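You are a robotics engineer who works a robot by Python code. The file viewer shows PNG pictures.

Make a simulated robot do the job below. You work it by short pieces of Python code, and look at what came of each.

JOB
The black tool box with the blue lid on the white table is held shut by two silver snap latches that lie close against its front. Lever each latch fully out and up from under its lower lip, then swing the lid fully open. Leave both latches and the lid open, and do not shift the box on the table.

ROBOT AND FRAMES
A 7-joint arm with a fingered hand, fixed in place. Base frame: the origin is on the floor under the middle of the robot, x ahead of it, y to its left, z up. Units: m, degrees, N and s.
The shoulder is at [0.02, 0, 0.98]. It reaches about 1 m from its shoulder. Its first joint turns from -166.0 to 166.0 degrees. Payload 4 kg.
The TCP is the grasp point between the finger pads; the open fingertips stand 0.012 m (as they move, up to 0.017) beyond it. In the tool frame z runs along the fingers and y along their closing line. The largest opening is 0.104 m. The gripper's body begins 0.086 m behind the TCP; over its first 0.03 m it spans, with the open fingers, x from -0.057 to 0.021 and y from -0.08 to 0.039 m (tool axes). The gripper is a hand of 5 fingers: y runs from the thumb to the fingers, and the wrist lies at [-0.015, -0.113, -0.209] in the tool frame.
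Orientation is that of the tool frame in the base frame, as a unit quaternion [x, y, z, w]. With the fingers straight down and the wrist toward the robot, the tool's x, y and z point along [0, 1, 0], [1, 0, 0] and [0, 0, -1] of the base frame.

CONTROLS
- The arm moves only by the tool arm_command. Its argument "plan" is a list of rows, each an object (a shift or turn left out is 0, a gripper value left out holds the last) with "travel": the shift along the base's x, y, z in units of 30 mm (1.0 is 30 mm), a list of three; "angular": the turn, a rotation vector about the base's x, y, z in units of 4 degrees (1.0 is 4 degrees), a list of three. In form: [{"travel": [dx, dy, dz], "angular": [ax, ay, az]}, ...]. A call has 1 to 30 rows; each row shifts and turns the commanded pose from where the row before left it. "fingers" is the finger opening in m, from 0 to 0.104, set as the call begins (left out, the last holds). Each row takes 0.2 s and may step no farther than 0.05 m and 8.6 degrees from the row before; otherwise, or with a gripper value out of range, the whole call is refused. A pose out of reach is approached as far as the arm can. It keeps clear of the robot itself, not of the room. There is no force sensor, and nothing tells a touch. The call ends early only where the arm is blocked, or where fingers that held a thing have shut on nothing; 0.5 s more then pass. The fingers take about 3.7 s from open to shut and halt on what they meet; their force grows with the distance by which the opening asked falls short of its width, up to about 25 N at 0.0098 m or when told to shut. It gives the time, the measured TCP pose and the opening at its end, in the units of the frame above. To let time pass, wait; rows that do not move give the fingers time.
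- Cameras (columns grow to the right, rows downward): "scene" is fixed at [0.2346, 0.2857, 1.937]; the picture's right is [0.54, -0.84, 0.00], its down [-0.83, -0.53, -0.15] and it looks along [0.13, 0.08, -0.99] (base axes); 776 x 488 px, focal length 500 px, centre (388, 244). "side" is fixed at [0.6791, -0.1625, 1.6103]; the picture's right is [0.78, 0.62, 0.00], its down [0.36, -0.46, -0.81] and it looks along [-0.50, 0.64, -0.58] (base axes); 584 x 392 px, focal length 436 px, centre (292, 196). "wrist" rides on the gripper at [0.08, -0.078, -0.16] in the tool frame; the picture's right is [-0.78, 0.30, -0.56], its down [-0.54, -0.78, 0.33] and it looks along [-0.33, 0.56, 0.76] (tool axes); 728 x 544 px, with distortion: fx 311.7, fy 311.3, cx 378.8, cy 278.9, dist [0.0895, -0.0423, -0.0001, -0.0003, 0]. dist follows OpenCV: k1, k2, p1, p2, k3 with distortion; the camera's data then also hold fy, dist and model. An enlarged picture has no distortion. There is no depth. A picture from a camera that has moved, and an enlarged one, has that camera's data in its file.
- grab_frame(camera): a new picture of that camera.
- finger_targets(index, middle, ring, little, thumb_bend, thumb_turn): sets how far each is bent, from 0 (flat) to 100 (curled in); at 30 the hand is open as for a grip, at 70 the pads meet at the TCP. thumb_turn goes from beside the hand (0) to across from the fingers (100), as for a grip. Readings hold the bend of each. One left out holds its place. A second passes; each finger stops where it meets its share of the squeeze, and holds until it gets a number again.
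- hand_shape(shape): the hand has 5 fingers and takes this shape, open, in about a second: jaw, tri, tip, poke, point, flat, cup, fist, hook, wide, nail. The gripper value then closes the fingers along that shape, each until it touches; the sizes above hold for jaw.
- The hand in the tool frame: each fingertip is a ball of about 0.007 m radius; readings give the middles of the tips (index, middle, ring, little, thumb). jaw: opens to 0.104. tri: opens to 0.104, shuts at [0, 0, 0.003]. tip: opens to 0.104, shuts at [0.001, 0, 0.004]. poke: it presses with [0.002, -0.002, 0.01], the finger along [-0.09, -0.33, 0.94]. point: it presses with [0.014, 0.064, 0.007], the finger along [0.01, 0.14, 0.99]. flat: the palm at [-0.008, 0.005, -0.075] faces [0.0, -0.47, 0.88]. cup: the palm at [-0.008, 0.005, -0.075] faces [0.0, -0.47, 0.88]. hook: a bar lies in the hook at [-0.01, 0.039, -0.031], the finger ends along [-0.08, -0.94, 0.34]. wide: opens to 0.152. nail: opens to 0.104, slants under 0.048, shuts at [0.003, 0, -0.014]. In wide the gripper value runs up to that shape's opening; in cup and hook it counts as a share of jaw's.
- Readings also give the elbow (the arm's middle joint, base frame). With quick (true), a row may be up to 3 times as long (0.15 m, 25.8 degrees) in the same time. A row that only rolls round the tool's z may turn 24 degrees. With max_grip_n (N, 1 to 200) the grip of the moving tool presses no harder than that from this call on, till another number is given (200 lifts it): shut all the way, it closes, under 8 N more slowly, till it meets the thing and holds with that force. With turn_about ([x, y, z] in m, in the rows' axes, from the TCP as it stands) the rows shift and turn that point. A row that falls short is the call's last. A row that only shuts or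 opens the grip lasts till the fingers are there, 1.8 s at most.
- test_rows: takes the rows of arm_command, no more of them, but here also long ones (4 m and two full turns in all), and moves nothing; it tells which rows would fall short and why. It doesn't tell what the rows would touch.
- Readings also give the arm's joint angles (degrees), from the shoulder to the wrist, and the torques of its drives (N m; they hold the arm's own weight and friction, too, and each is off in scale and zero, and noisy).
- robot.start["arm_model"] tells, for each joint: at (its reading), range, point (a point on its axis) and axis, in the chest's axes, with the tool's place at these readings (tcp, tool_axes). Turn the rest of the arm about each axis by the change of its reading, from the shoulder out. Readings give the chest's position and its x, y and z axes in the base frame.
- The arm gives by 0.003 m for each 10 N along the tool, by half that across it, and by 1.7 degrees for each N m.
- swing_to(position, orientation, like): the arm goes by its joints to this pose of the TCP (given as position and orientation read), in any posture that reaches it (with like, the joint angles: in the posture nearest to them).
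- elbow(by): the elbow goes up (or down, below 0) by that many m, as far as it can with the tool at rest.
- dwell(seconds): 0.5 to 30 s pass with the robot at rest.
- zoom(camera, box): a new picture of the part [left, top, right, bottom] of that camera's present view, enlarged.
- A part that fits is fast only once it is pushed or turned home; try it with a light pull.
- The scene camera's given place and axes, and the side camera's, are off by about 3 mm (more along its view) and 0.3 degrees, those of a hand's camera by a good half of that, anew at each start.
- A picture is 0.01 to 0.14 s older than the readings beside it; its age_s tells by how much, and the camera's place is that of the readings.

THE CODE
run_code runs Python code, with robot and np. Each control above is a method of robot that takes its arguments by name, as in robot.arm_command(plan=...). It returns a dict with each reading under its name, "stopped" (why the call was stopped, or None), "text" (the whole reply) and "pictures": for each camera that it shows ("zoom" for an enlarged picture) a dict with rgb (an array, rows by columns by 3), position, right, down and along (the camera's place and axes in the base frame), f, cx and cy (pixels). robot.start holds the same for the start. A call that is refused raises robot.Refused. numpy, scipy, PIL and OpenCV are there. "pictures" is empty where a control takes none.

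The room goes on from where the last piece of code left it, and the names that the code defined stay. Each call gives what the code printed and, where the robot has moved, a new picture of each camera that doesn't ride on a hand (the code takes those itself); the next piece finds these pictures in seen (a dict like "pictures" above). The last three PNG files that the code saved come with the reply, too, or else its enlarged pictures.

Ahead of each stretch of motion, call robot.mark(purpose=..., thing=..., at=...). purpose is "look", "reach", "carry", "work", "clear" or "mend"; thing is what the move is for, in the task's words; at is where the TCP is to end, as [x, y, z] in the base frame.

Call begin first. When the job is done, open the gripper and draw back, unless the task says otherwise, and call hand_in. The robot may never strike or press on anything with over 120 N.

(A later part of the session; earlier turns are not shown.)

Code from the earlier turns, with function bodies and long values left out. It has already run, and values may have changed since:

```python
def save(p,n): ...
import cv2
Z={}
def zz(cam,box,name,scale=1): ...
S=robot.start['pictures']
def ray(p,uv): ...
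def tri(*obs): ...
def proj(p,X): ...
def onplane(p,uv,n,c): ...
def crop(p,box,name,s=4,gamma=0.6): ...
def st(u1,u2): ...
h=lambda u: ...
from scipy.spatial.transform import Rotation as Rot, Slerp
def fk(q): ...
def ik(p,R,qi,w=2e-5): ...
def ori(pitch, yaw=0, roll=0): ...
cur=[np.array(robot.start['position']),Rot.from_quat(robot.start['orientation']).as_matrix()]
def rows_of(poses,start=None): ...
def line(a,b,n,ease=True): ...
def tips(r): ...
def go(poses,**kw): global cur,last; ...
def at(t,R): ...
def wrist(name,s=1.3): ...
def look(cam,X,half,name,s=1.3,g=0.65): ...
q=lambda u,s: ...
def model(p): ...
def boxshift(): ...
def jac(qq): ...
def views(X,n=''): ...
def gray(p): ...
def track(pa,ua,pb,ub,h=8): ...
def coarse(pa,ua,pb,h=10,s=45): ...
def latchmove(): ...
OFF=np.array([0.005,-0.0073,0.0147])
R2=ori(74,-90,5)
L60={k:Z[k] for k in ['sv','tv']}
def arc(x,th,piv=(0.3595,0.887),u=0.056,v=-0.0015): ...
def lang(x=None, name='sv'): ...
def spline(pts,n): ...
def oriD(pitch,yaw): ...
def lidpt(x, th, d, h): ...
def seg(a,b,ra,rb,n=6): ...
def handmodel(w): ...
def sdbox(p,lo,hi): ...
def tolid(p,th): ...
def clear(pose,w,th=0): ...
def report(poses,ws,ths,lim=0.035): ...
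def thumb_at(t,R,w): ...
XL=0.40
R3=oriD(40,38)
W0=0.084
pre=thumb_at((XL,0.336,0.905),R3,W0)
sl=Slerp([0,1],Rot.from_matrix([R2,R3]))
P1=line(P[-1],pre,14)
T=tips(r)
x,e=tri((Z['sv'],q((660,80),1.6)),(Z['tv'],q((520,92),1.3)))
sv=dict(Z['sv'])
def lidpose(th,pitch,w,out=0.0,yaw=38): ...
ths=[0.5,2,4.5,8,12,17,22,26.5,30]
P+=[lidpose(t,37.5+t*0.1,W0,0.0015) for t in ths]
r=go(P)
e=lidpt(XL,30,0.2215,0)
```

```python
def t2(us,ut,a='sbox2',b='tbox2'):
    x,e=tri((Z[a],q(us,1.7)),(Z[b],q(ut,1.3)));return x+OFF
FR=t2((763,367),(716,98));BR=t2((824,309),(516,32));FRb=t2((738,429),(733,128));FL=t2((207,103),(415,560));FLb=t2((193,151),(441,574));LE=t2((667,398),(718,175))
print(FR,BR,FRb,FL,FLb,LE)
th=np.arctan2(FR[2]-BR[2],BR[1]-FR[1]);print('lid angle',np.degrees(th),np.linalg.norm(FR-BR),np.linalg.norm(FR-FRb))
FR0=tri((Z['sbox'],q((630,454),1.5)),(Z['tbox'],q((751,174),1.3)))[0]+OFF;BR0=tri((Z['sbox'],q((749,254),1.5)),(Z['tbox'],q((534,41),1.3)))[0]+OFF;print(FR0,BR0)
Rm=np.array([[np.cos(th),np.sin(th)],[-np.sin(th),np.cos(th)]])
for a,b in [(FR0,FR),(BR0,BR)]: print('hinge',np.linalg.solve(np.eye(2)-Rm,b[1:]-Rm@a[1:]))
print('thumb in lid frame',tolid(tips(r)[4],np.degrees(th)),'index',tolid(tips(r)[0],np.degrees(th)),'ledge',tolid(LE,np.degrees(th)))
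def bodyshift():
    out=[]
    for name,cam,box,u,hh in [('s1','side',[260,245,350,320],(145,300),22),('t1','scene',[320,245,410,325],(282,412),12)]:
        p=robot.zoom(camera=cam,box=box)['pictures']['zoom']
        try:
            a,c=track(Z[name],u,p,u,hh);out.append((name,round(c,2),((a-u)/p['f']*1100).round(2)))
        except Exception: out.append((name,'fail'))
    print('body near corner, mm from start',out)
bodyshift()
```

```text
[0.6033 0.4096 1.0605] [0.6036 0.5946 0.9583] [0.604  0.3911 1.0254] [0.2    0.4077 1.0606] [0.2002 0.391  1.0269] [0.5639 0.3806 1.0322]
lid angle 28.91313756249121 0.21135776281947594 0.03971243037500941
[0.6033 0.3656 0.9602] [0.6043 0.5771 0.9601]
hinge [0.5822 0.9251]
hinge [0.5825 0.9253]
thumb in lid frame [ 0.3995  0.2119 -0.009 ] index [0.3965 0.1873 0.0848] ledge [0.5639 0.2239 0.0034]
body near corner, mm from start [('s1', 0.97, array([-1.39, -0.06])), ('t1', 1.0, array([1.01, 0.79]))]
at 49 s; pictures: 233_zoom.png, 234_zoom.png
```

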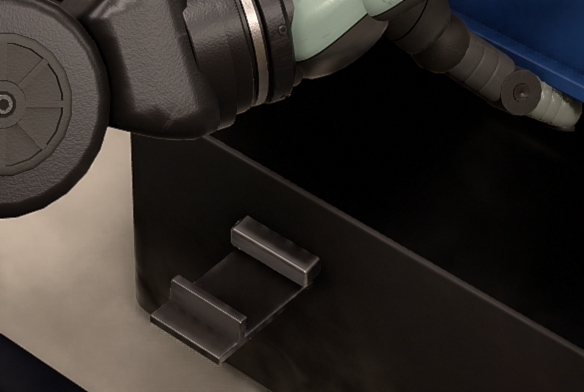

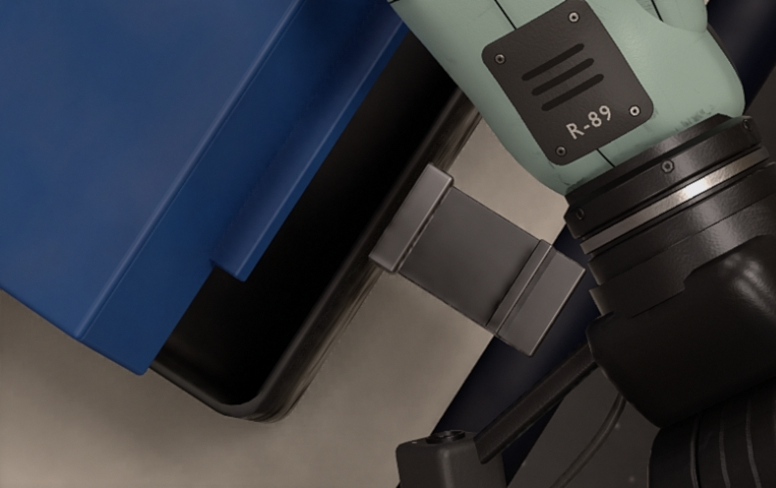

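```python
HG=np.array([0.581,0.924]);W1=0.058
tc=cur[0]+cur[1]@np.array([0,-(W0/2+0.0075),0.003]);l0=tolid(tc,28.9);print(l0)
n=14;s=np.arange(1,n+1)/n;s=0.5*s+0.5*(3*s*s-2*s**3);ths=28.9+(89-28.9)*s
ws=np.interp(np.arange(1,n+1),[0,4],[W0,W1])
def lidpose(th,w):
    rel=np.interp(th,[28.9,60,89,110,120],[11.6,8,3,-5,-12]);d=np.interp(th,[28.9,50,89,110,120],[l0[1],0.212,0.207,0.202,0.194])
    return thumb_at(lidpt(XL,th,d,l0[2]),oriD(th+rel,38),w)
P=[lidpose(t,w) for t,w in zip(ths,ws)]
report(P,ws,ths)
print(robot.test_rows(plan=rows_of(P+[lidpose(t,W1) for t in [95,100,105,110,115,120]]))['text'])
robot.mark(purpose='work',thing='blue lid: swing it open',at=P[-1][0].tolist())
r=go(P,fingers=W1);print(r['fingertips'],r['grip_width'])
bodyshift()
look('wrist',lidpt(XL,89,0.21,0.02),130,'wv',1.4);zz('side',[280,100,560,392],'sbox2',1.7);zz('scene',[190,50,470,330],'tbox2',1.3)
```

```text
[ 0.4     0.2144 -0.0133]
{('thumb', 'lid'): (0.0023, 0), ('fingers', 'lid'): (0.0123, 3)}
every row is in reach
fingertips at the last pose, as now bent (base frame): [[0.395, 0.745, 1.068], [0.409, 0.748, 1.078], [0.419, 0.753, 1.09], [0.422, 0.757, 1.11], [0.399, 0.653, 1.103]]
stopped None t 52.2 err [-0.0024 -0.0012 -0.0014] [-0.03  0.04 -0.09]
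q [81.8, -44.5, 105.6, 63.4, -125.2, -50.5, 110.5] tau [0.72, 24.61, -5.51, -6.65, -0.04, 0.92, 0.0] bend [47.0, 48.0, 47.0, 48.0, 48.0, 100.0] elbow [-0.0182, 0.2629, 1.2525]
[[0.3934 0.6367 1.1228]
 [0.4072 0.6357 1.1326]
 [0.4167 0.6376 1.1456]
 [0.4215 0.6399 1.165 ]
 [0.3976 0.5626 1.1293]]
[[0.0058, 0.0374, 0.0034], [-0.0111, 0.0361, 0.0042], [-0.0266, 0.0376, -0.0002], [-0.0424, 0.0392, -0.0126], [0.0, -0.0368, 0.003]] 0.0586
body near corner, mm from start [('s1', 0.95, array([-2.6 , -3.11])), ('t1', 1.0, array([0.71, 1.18]))]
at 52 s; pictures: scene, side, wv.png, sbox2.png, tbox2.png
```

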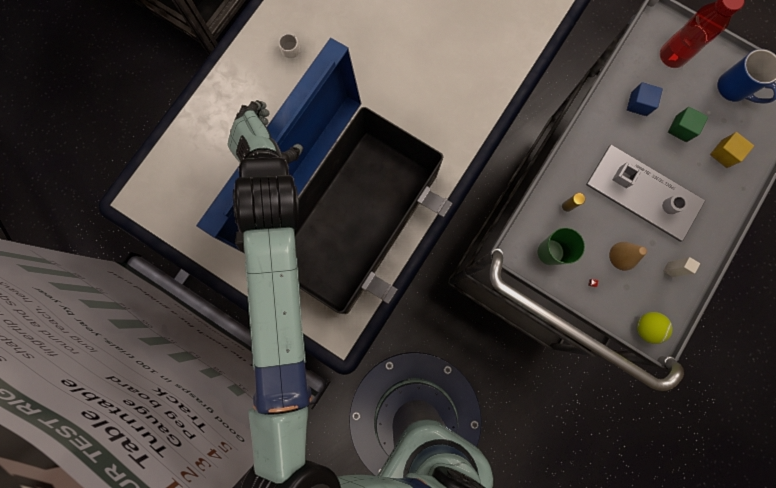

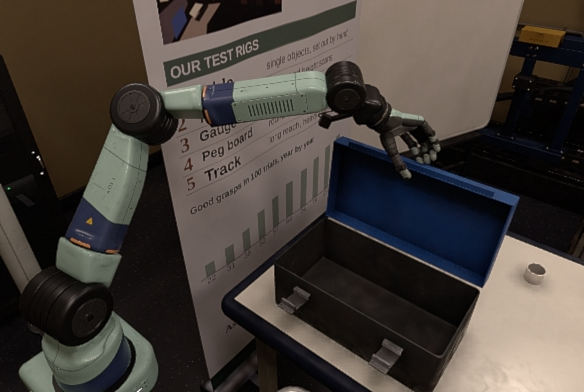

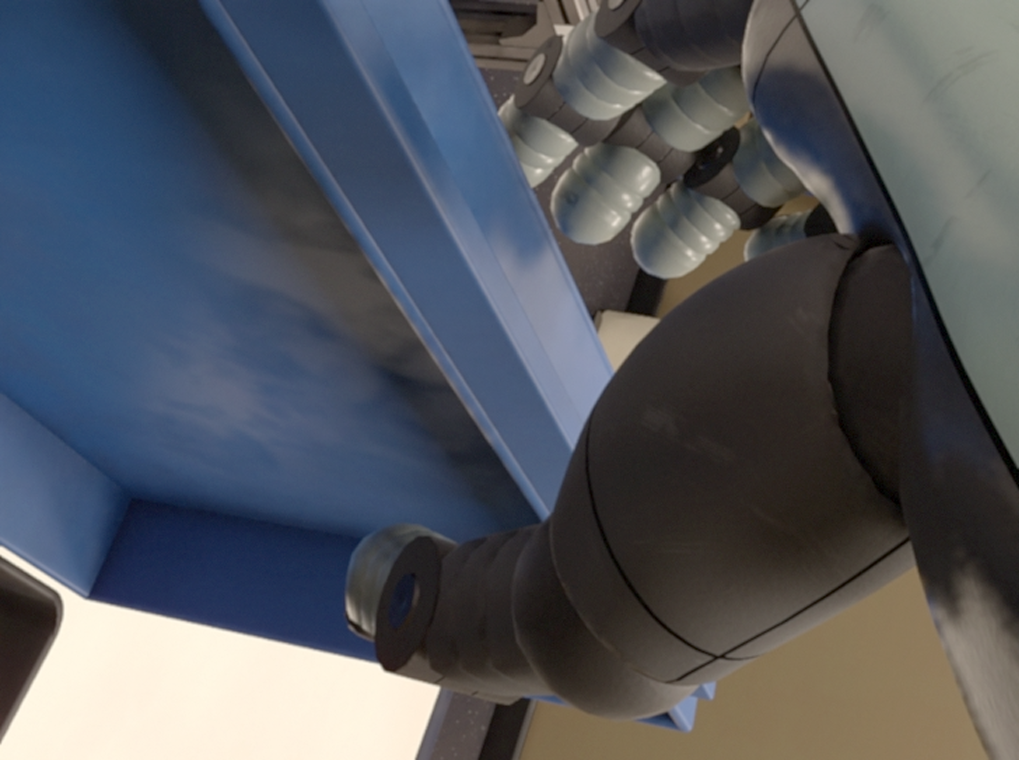

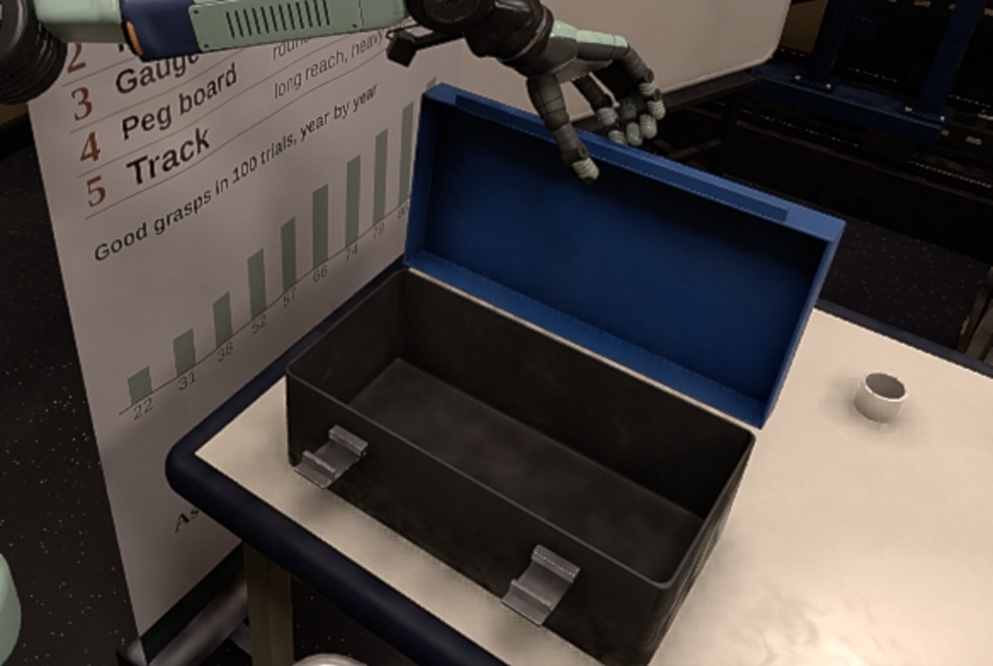

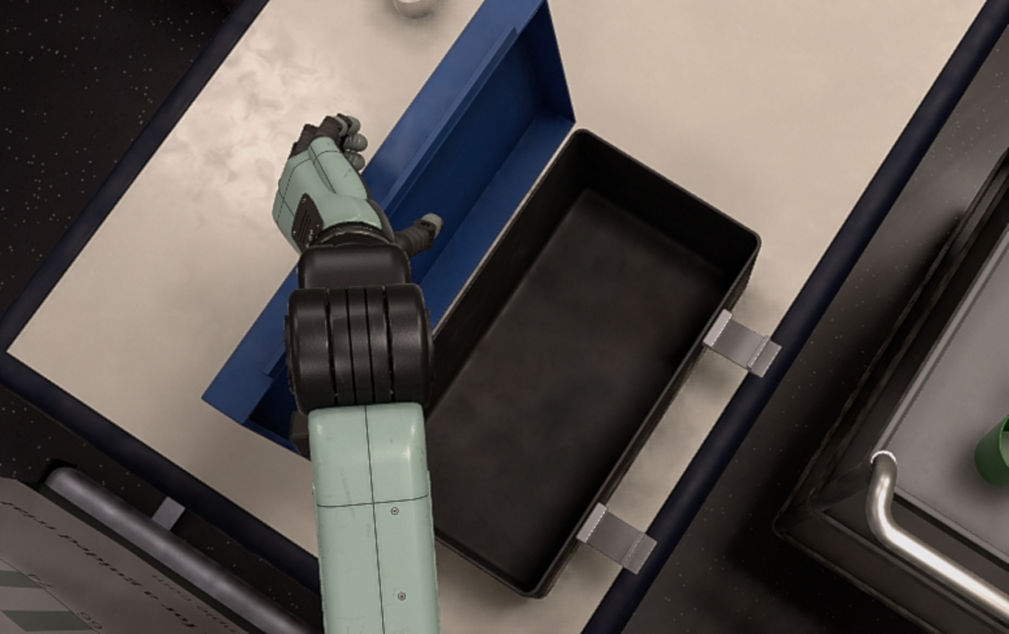

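```python
def lidang(guess):
    # long top front edge of the lid against the table, far part, in the scene camera
    X=lidpt(0.56,guess,0.216,0.036)-OFF;u,v=proj(S['scene'],X)[0]
    p=robot.zoom(camera='scene',box=[int(u-55),max(0,int(v-45)),int(u+55),int(v+45)])['pictures']['zoom']
    im=np.asarray(p['rgb']).astype('float32');B=cv2.GaussianBlur(im[...,2]-im[...,0],(0,0),1.0);best=[]
    for th in np.arange(guess-15,guess+15,0.1):
        U=proj(p,np.array([lidpt(x,th,0.216,0.036) for x in np.linspace(0.52,0.595,20)])-OFF).astype('float32')
        f=lambda d:cv2.remap(B,U[None,:,0]+d[0],U[None,:,1]+d[1],cv2.INTER_LINEAR,borderMode=cv2.BORDER_REPLICATE).mean()
        best.append((float(f((2,1.3))-f((-2,-1.3))),float(th)))
    return max(best)[1]
def bodyshift():
    out=[]
    a=look('side',np.array((0.29,0.325,0.90))-OFF,50,'_s',1.6);u=q((628,305),1.6);v,c=track(L60['sv'],u,a,u,7);out.append((round(c,2),((v-u)/a['f']*1000).round(2)))
    u=q((497,233),1.6);v,c=track(L60['sv'],u,a,u,7);out.append((round(c,2),((v-u)/a['f']*1000).round(2)))
    print('near latch mount, mm since it was opened',out)
bodyshift()
th=lidang(90);print(th,[tolid(t,th) for t in tips(r)[[0,1,4]]])
print(t2((422,95),(247,425)),t2((437,83),(201,398)),t2((762,429),(577,122)))
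look('scene',tips(r)[1]-OFF+[0,-0.03,0],60,'tv',1.3);look('side',tips(r)[1]-OFF+[0,-0.03,0],50,'sv',1.6)
```

```text
near latch mount, mm since it was opened [(0.96, array([-0.25, -0.14])), (0.99, array([-0.25, -0.2 ]))]
93.19999999999897 [array([0.3934, 0.2016, 0.0445]), array([0.4072, 0.2114, 0.043 ]), array([ 0.3976,  0.204 , -0.0298])]
[0.2019 0.5916 1.1358] [0.1978 0.6313 1.1323] [0.6032 0.5775 0.9268]
at 52 s; pictures: _s.png, tv.png, sv.png
```

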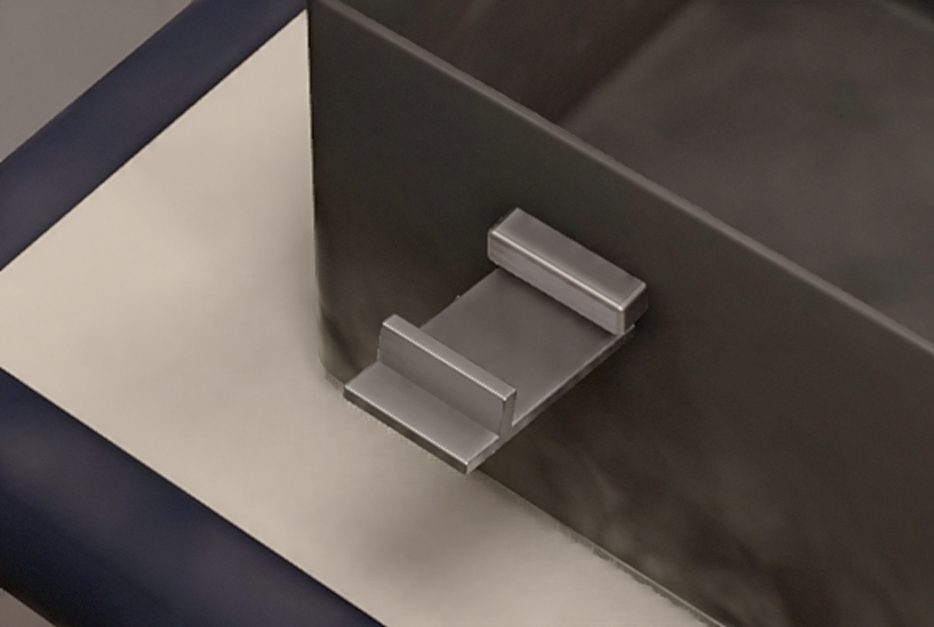

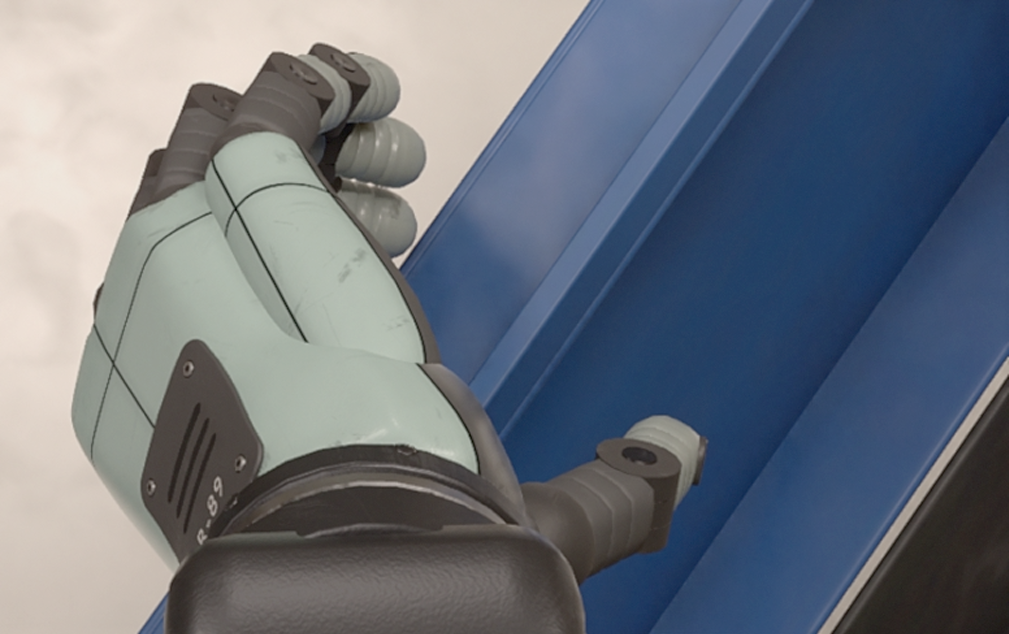

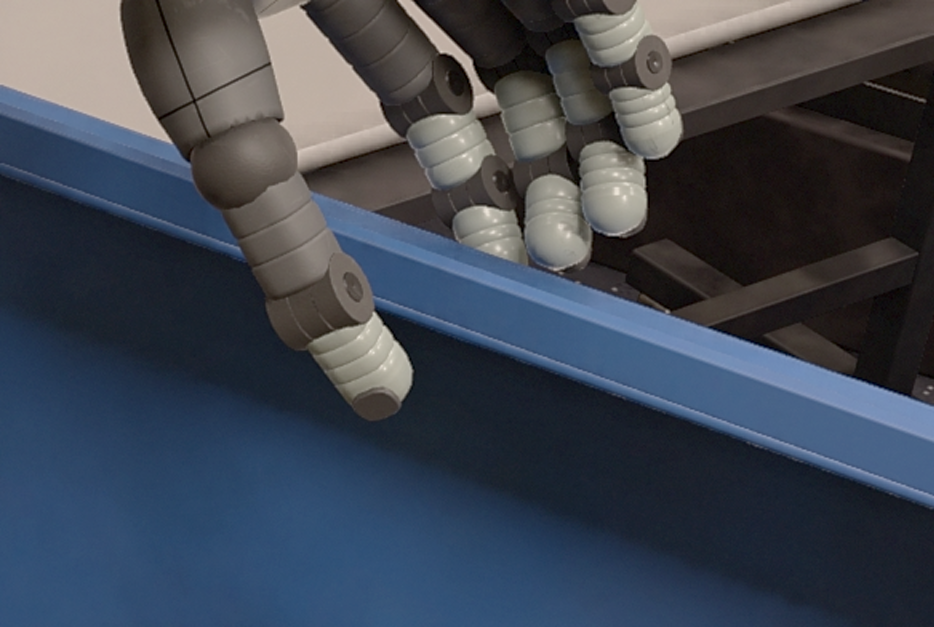

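```python
HG=np.array([0.578,0.922])
def index_at(t,R,w): return (np.array(t,float)-R@np.array([0.006,w/2+0.0075,0.004]),R)
ic=cur[0]+cur[1]@np.array([0.006,W1/2+0.0075,0.004]);li=tolid(ic,93.8);print(li)
n=9;s=np.arange(1,n+1)/n;s=0.6*s+0.4*(3*s*s-2*s**3);ths=93.8+(112-93.8)*s;ws=np.interp(np.arange(1,n+1),[0,7.5],[W1,0.104])
P=[index_at(lidpt(li[0],t,np.interp(t,[93.8,104],[li[1],0.199]),li[2]),oriD(92+(t-93.8)*0.7,38),w) for t,w in zip(ths,ws)]
report(P,ws,ths);report(P,ws,np.minimum(ths,97))
print(robot.test_rows(plan=rows_of(P))['text'])
robot.mark(purpose='work',thing='blue lid: ease it onto its open stop',at=P[-1][0].tolist())
r=go(P,fingers=0.104);print(r['fingertips'],r['grip_width'])
bodyshift();th=lidang(105);print(th,[tolid(t,th) for t in tips(r)[[0,1,4]]])
look('wrist',lidpt(XL,th,0.21,0.02),130,'wv',1.4);look('scene',tips(r)[1]-OFF+[0,-0.03,0],60,'tv',1.3);look('side',tips(r)[1]-OFF+[0,-0.03,0],50,'sv',1.6)
```

```text
[0.3959 0.2052 0.0454]
{('thumb', 'lid'): (0.0258, 0), ('fingers', 'lid'): (-0.0055, 8), ('palm', 'lid'): (0.0254, 8)}
{('thumb', 'lid'): (0.0029, 8), ('fingers', 'lid'): (-0.0014, 1)}
every row is in reach
fingertips at the last pose, as now bent (base frame): [[0.395, 0.672, 1.095], [0.409, 0.673, 1.105], [0.419, 0.678, 1.118], [0.423, 0.685, 1.136], [0.399, 0.601, 1.118]]
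stopped None t 54.6 err [-0.0016 -0.0014  0.0003] [-0.19 -0.01 -0.04]
q [91.5, -54.9, 105.0, 41.9, -128.6, -66.6, 119.1] tau [0.31, 29.74, -4.47, -5.49, -0.07, 0.92, 0.02] bend [30.0, 30.0, 30.0, 31.0, 34.0, 97.0] elbow [0.0293, 0.3136, 1.1977]
[[0.3932 0.6914 1.0906]
 [0.4079 0.6954 1.0996]
 [0.4187 0.7    1.1115]
 [0.4183 0.7019 1.1367]
 [0.398  0.5799 1.1256]]
[[0.0066, 0.0575, 0.0029], [-0.011, 0.059, 0.0042], [-0.0273, 0.0604, 0.0009], [-0.0423, 0.0558, -0.0189], [-0.0004, -0.0593, 0.0018]] 0.0982
near latch mount, mm since it was opened [(0.95, array([-0.32, -0.1 ])), (0.99, array([-0.33, -0.12]))]
104.49999999999918 [array([0.3932, 0.1916, 0.0676]), array([0.4079, 0.2014, 0.0692]), array([ 0.398 ,  0.1976, -0.0492])]
at 55 s; pictures: scene, side, wv.png, tv.png, sv.png
```

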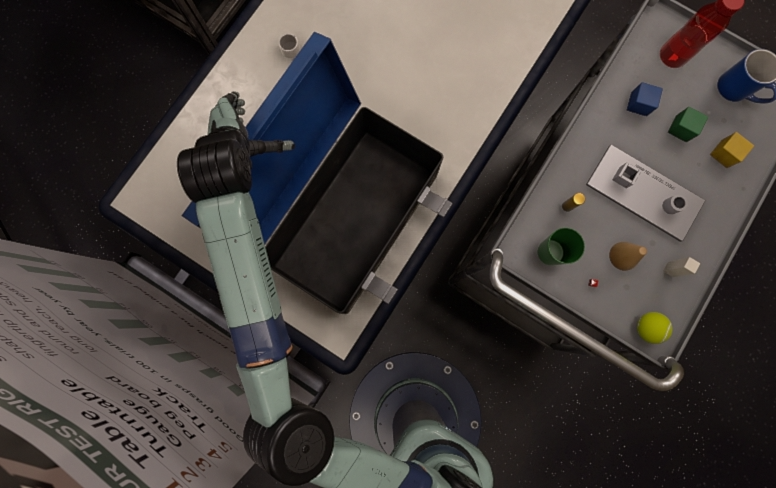

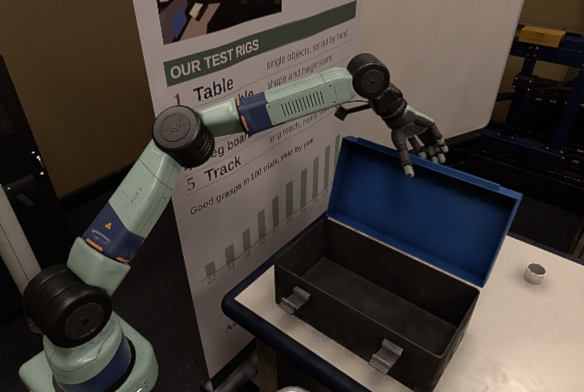

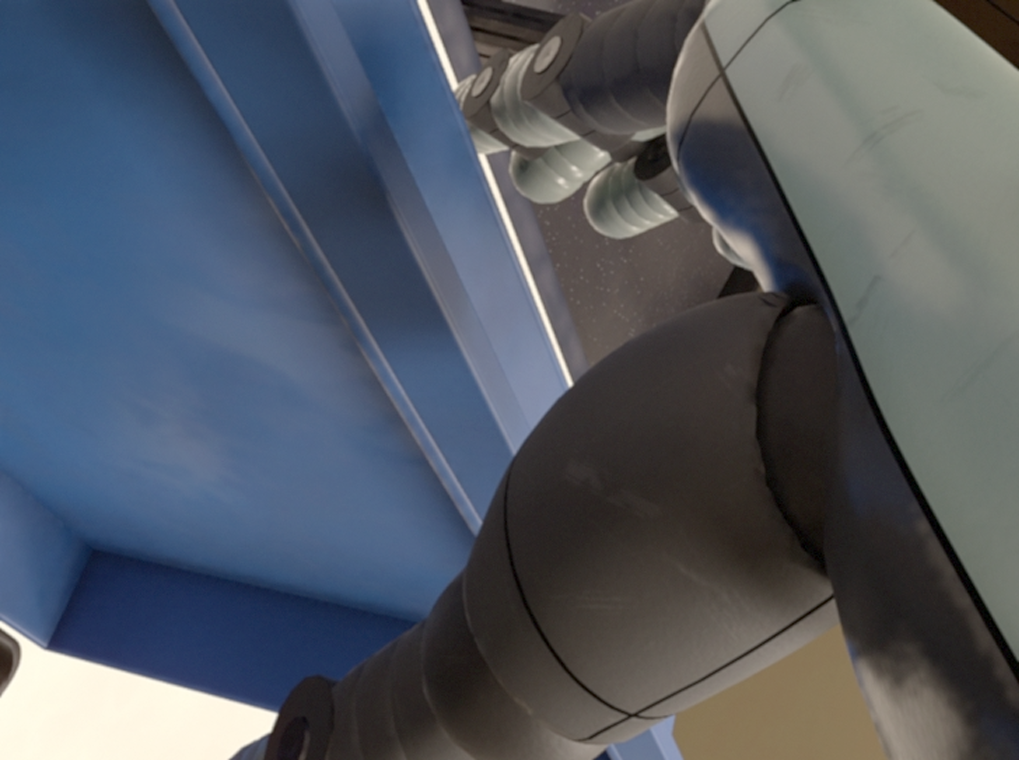

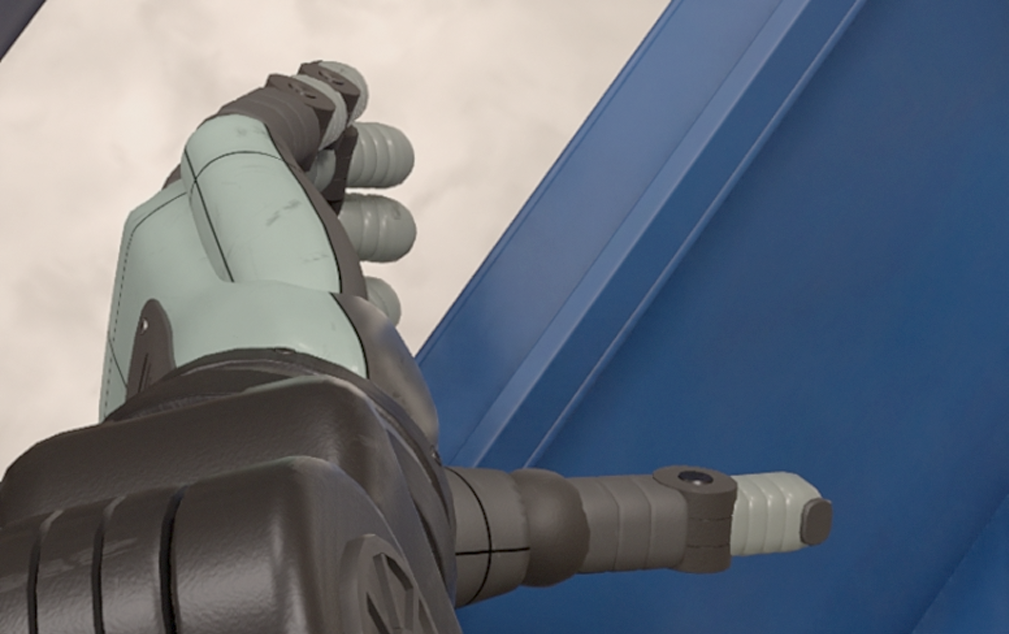

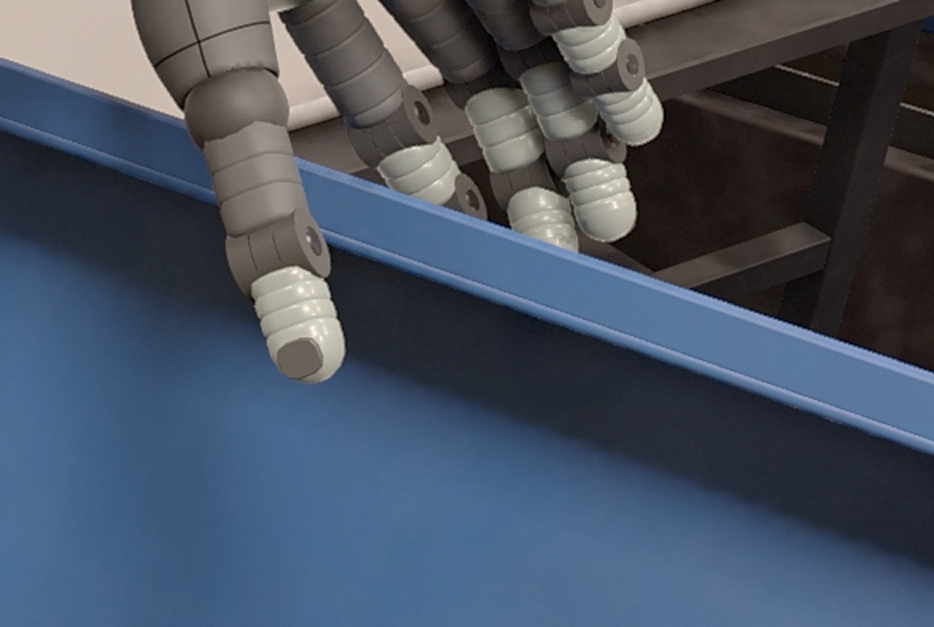

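```python
p0=cur[0];pt=92+(112-93.8)*0.7
pts=spline([(*p0,pt),(*(p0+[-0.03,0.005,0.045]),pt-2),(*(p0+[-0.05,-0.02,0.085]),pt-9),(*(p0+[-0.055,-0.10,0.115]),pt-20),(0.35,0.40,1.24,72)],13)
P=[(p[:3],oriD(p[3],38)) for p in pts]
report(P,[0.104]*13,[104.5]*13)
tr=robot.test_rows(plan=rows_of(P))['text'];print(tr)
if tr.startswith('every') and min(min(clear(p,0.104,104.5).values()) for p in P)>0.008:
    robot.mark(purpose='clear',thing='tool box and its open lid',at=P[-1][0].tolist())
    r=go(P)
    bodyshift();print('lid',lidang(105))
    look('side',np.array((0.29,0.325,0.89))-OFF,50,'sv',1.6);print('near latch',lang())
    look('side',np.array((0.513,0.325,0.89))-OFF,50,'sv',1.6);print('far latch',lang(0.5135))
    zz('side',[260,110,560,392],'sbox3',1.7);zz('scene',[170,20,480,330],'tbox3',1.3)
```

```text
{('thumb', 'lid'): (0.0336, 0), ('fingers', 'lid'): (0.0188, 0)}
every row is in reach
fingertips at the last pose, as now bent (base frame): [[0.347, 0.456, 1.252], [0.361, 0.454, 1.261], [0.371, 0.451, 1.273], [0.372, 0.44, 1.296], [0.35, 0.343, 1.22]]
stopped None t 57.7 err [-0.0009 -0.0015  0.0003] [ 0.08 -0.06  0.13]
q [21.9, -19.1, 52.3, 97.0, -123.8, -39.3, 93.9] tau [0.0, 1.07, -2.33, -9.1, 0.62, 0.86, 0.0] bend [30.0, 30.0, 30.0, 31.0, 34.0, 97.0] elbow [-0.0945, 0.0429, 1.3402]
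[[0.3455 0.4551 1.2521]
 [0.3602 0.4535 1.2619]
 [0.371  0.451  1.2744]
 [0.3706 0.4389 1.2966]
 [0.3507 0.3425 1.2208]]
near latch mount, mm since it was opened [(0.96, array([-0.3 , -0.11])), (0.99, array([-0.33, -0.1 ]))]
lid 104.49999999999918
near latch (np.float32(0.619475), np.float64(82.0))
far latch (np.float32(0.58922863), np.float64(81.0))
at 58 s; pictures: scene, side, sv.png, sbox3.png, tbox3.png
```

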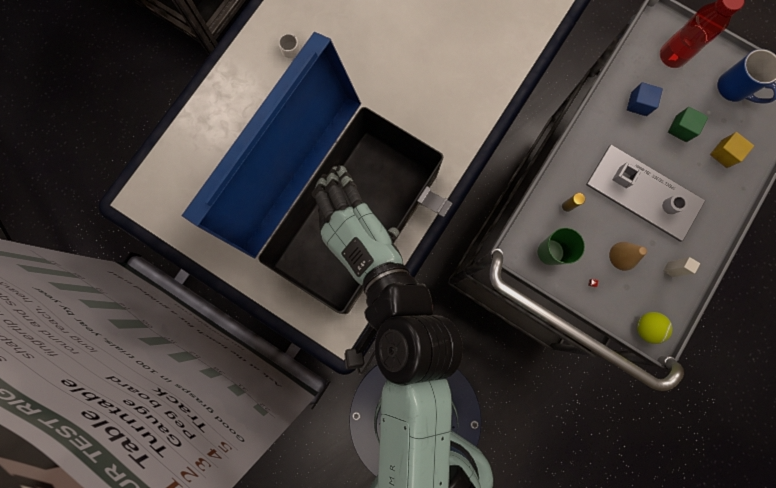

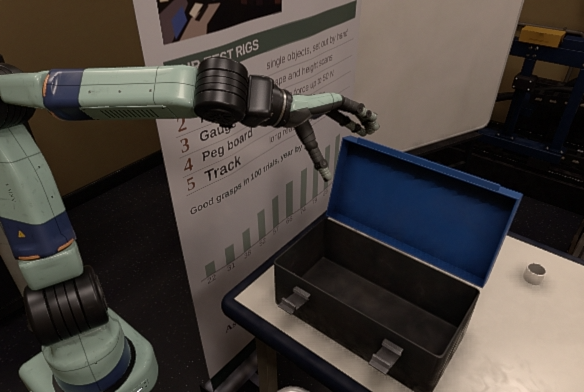

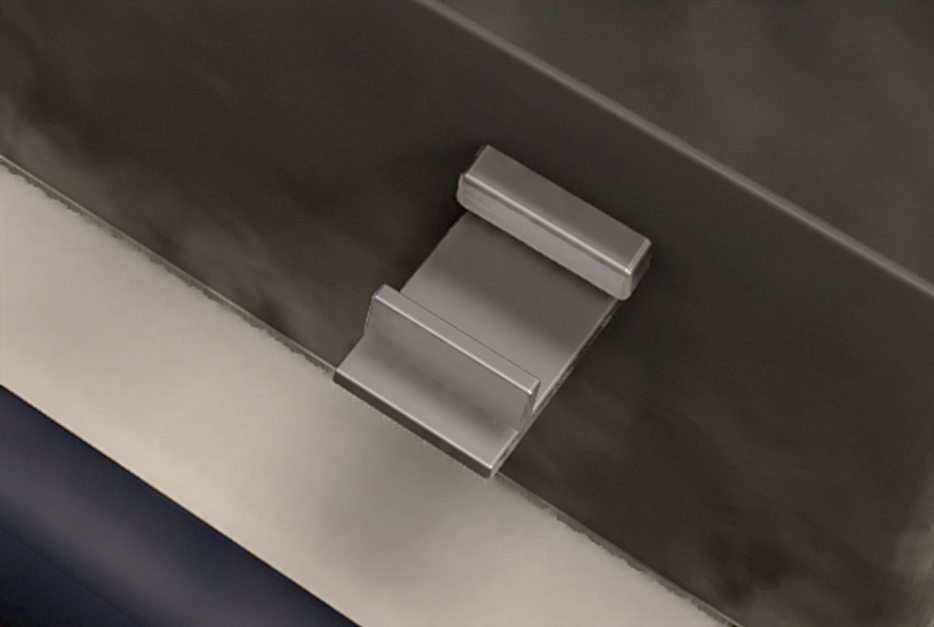

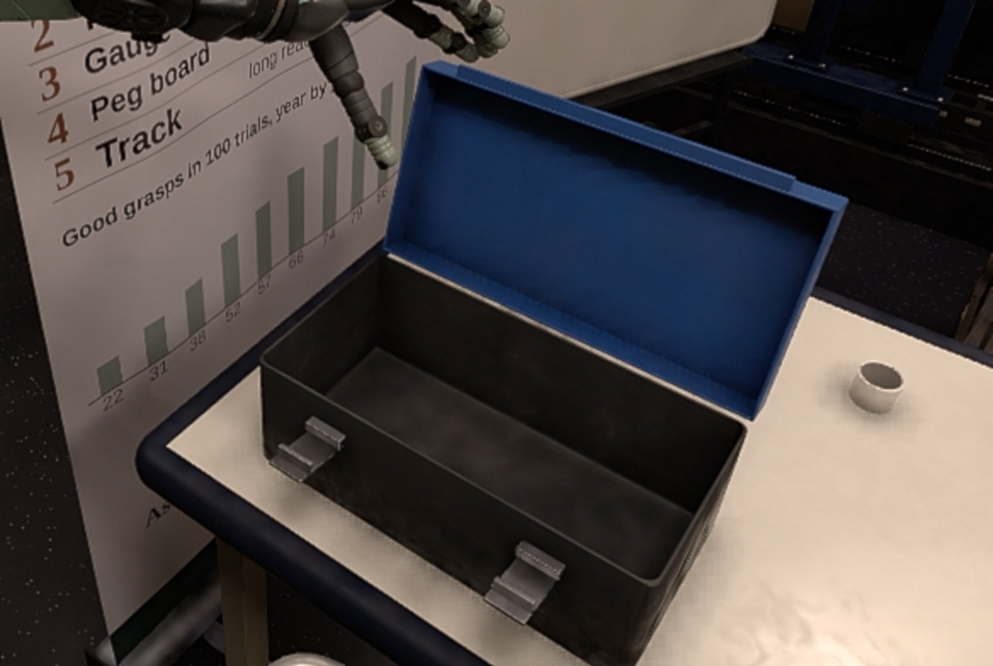

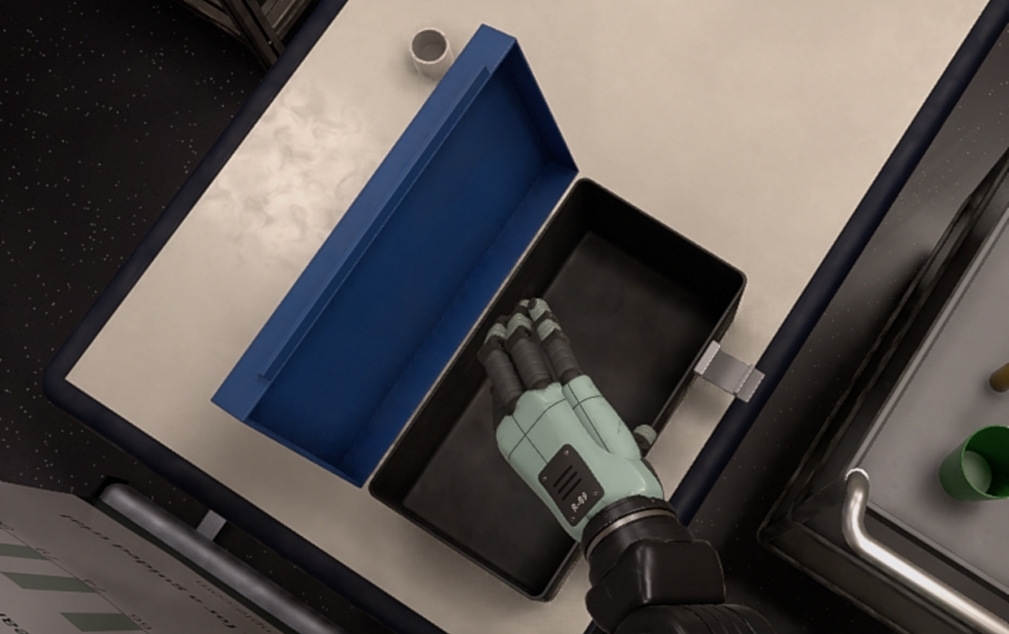

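Request:
hand_in()

```text
Handed in.
```

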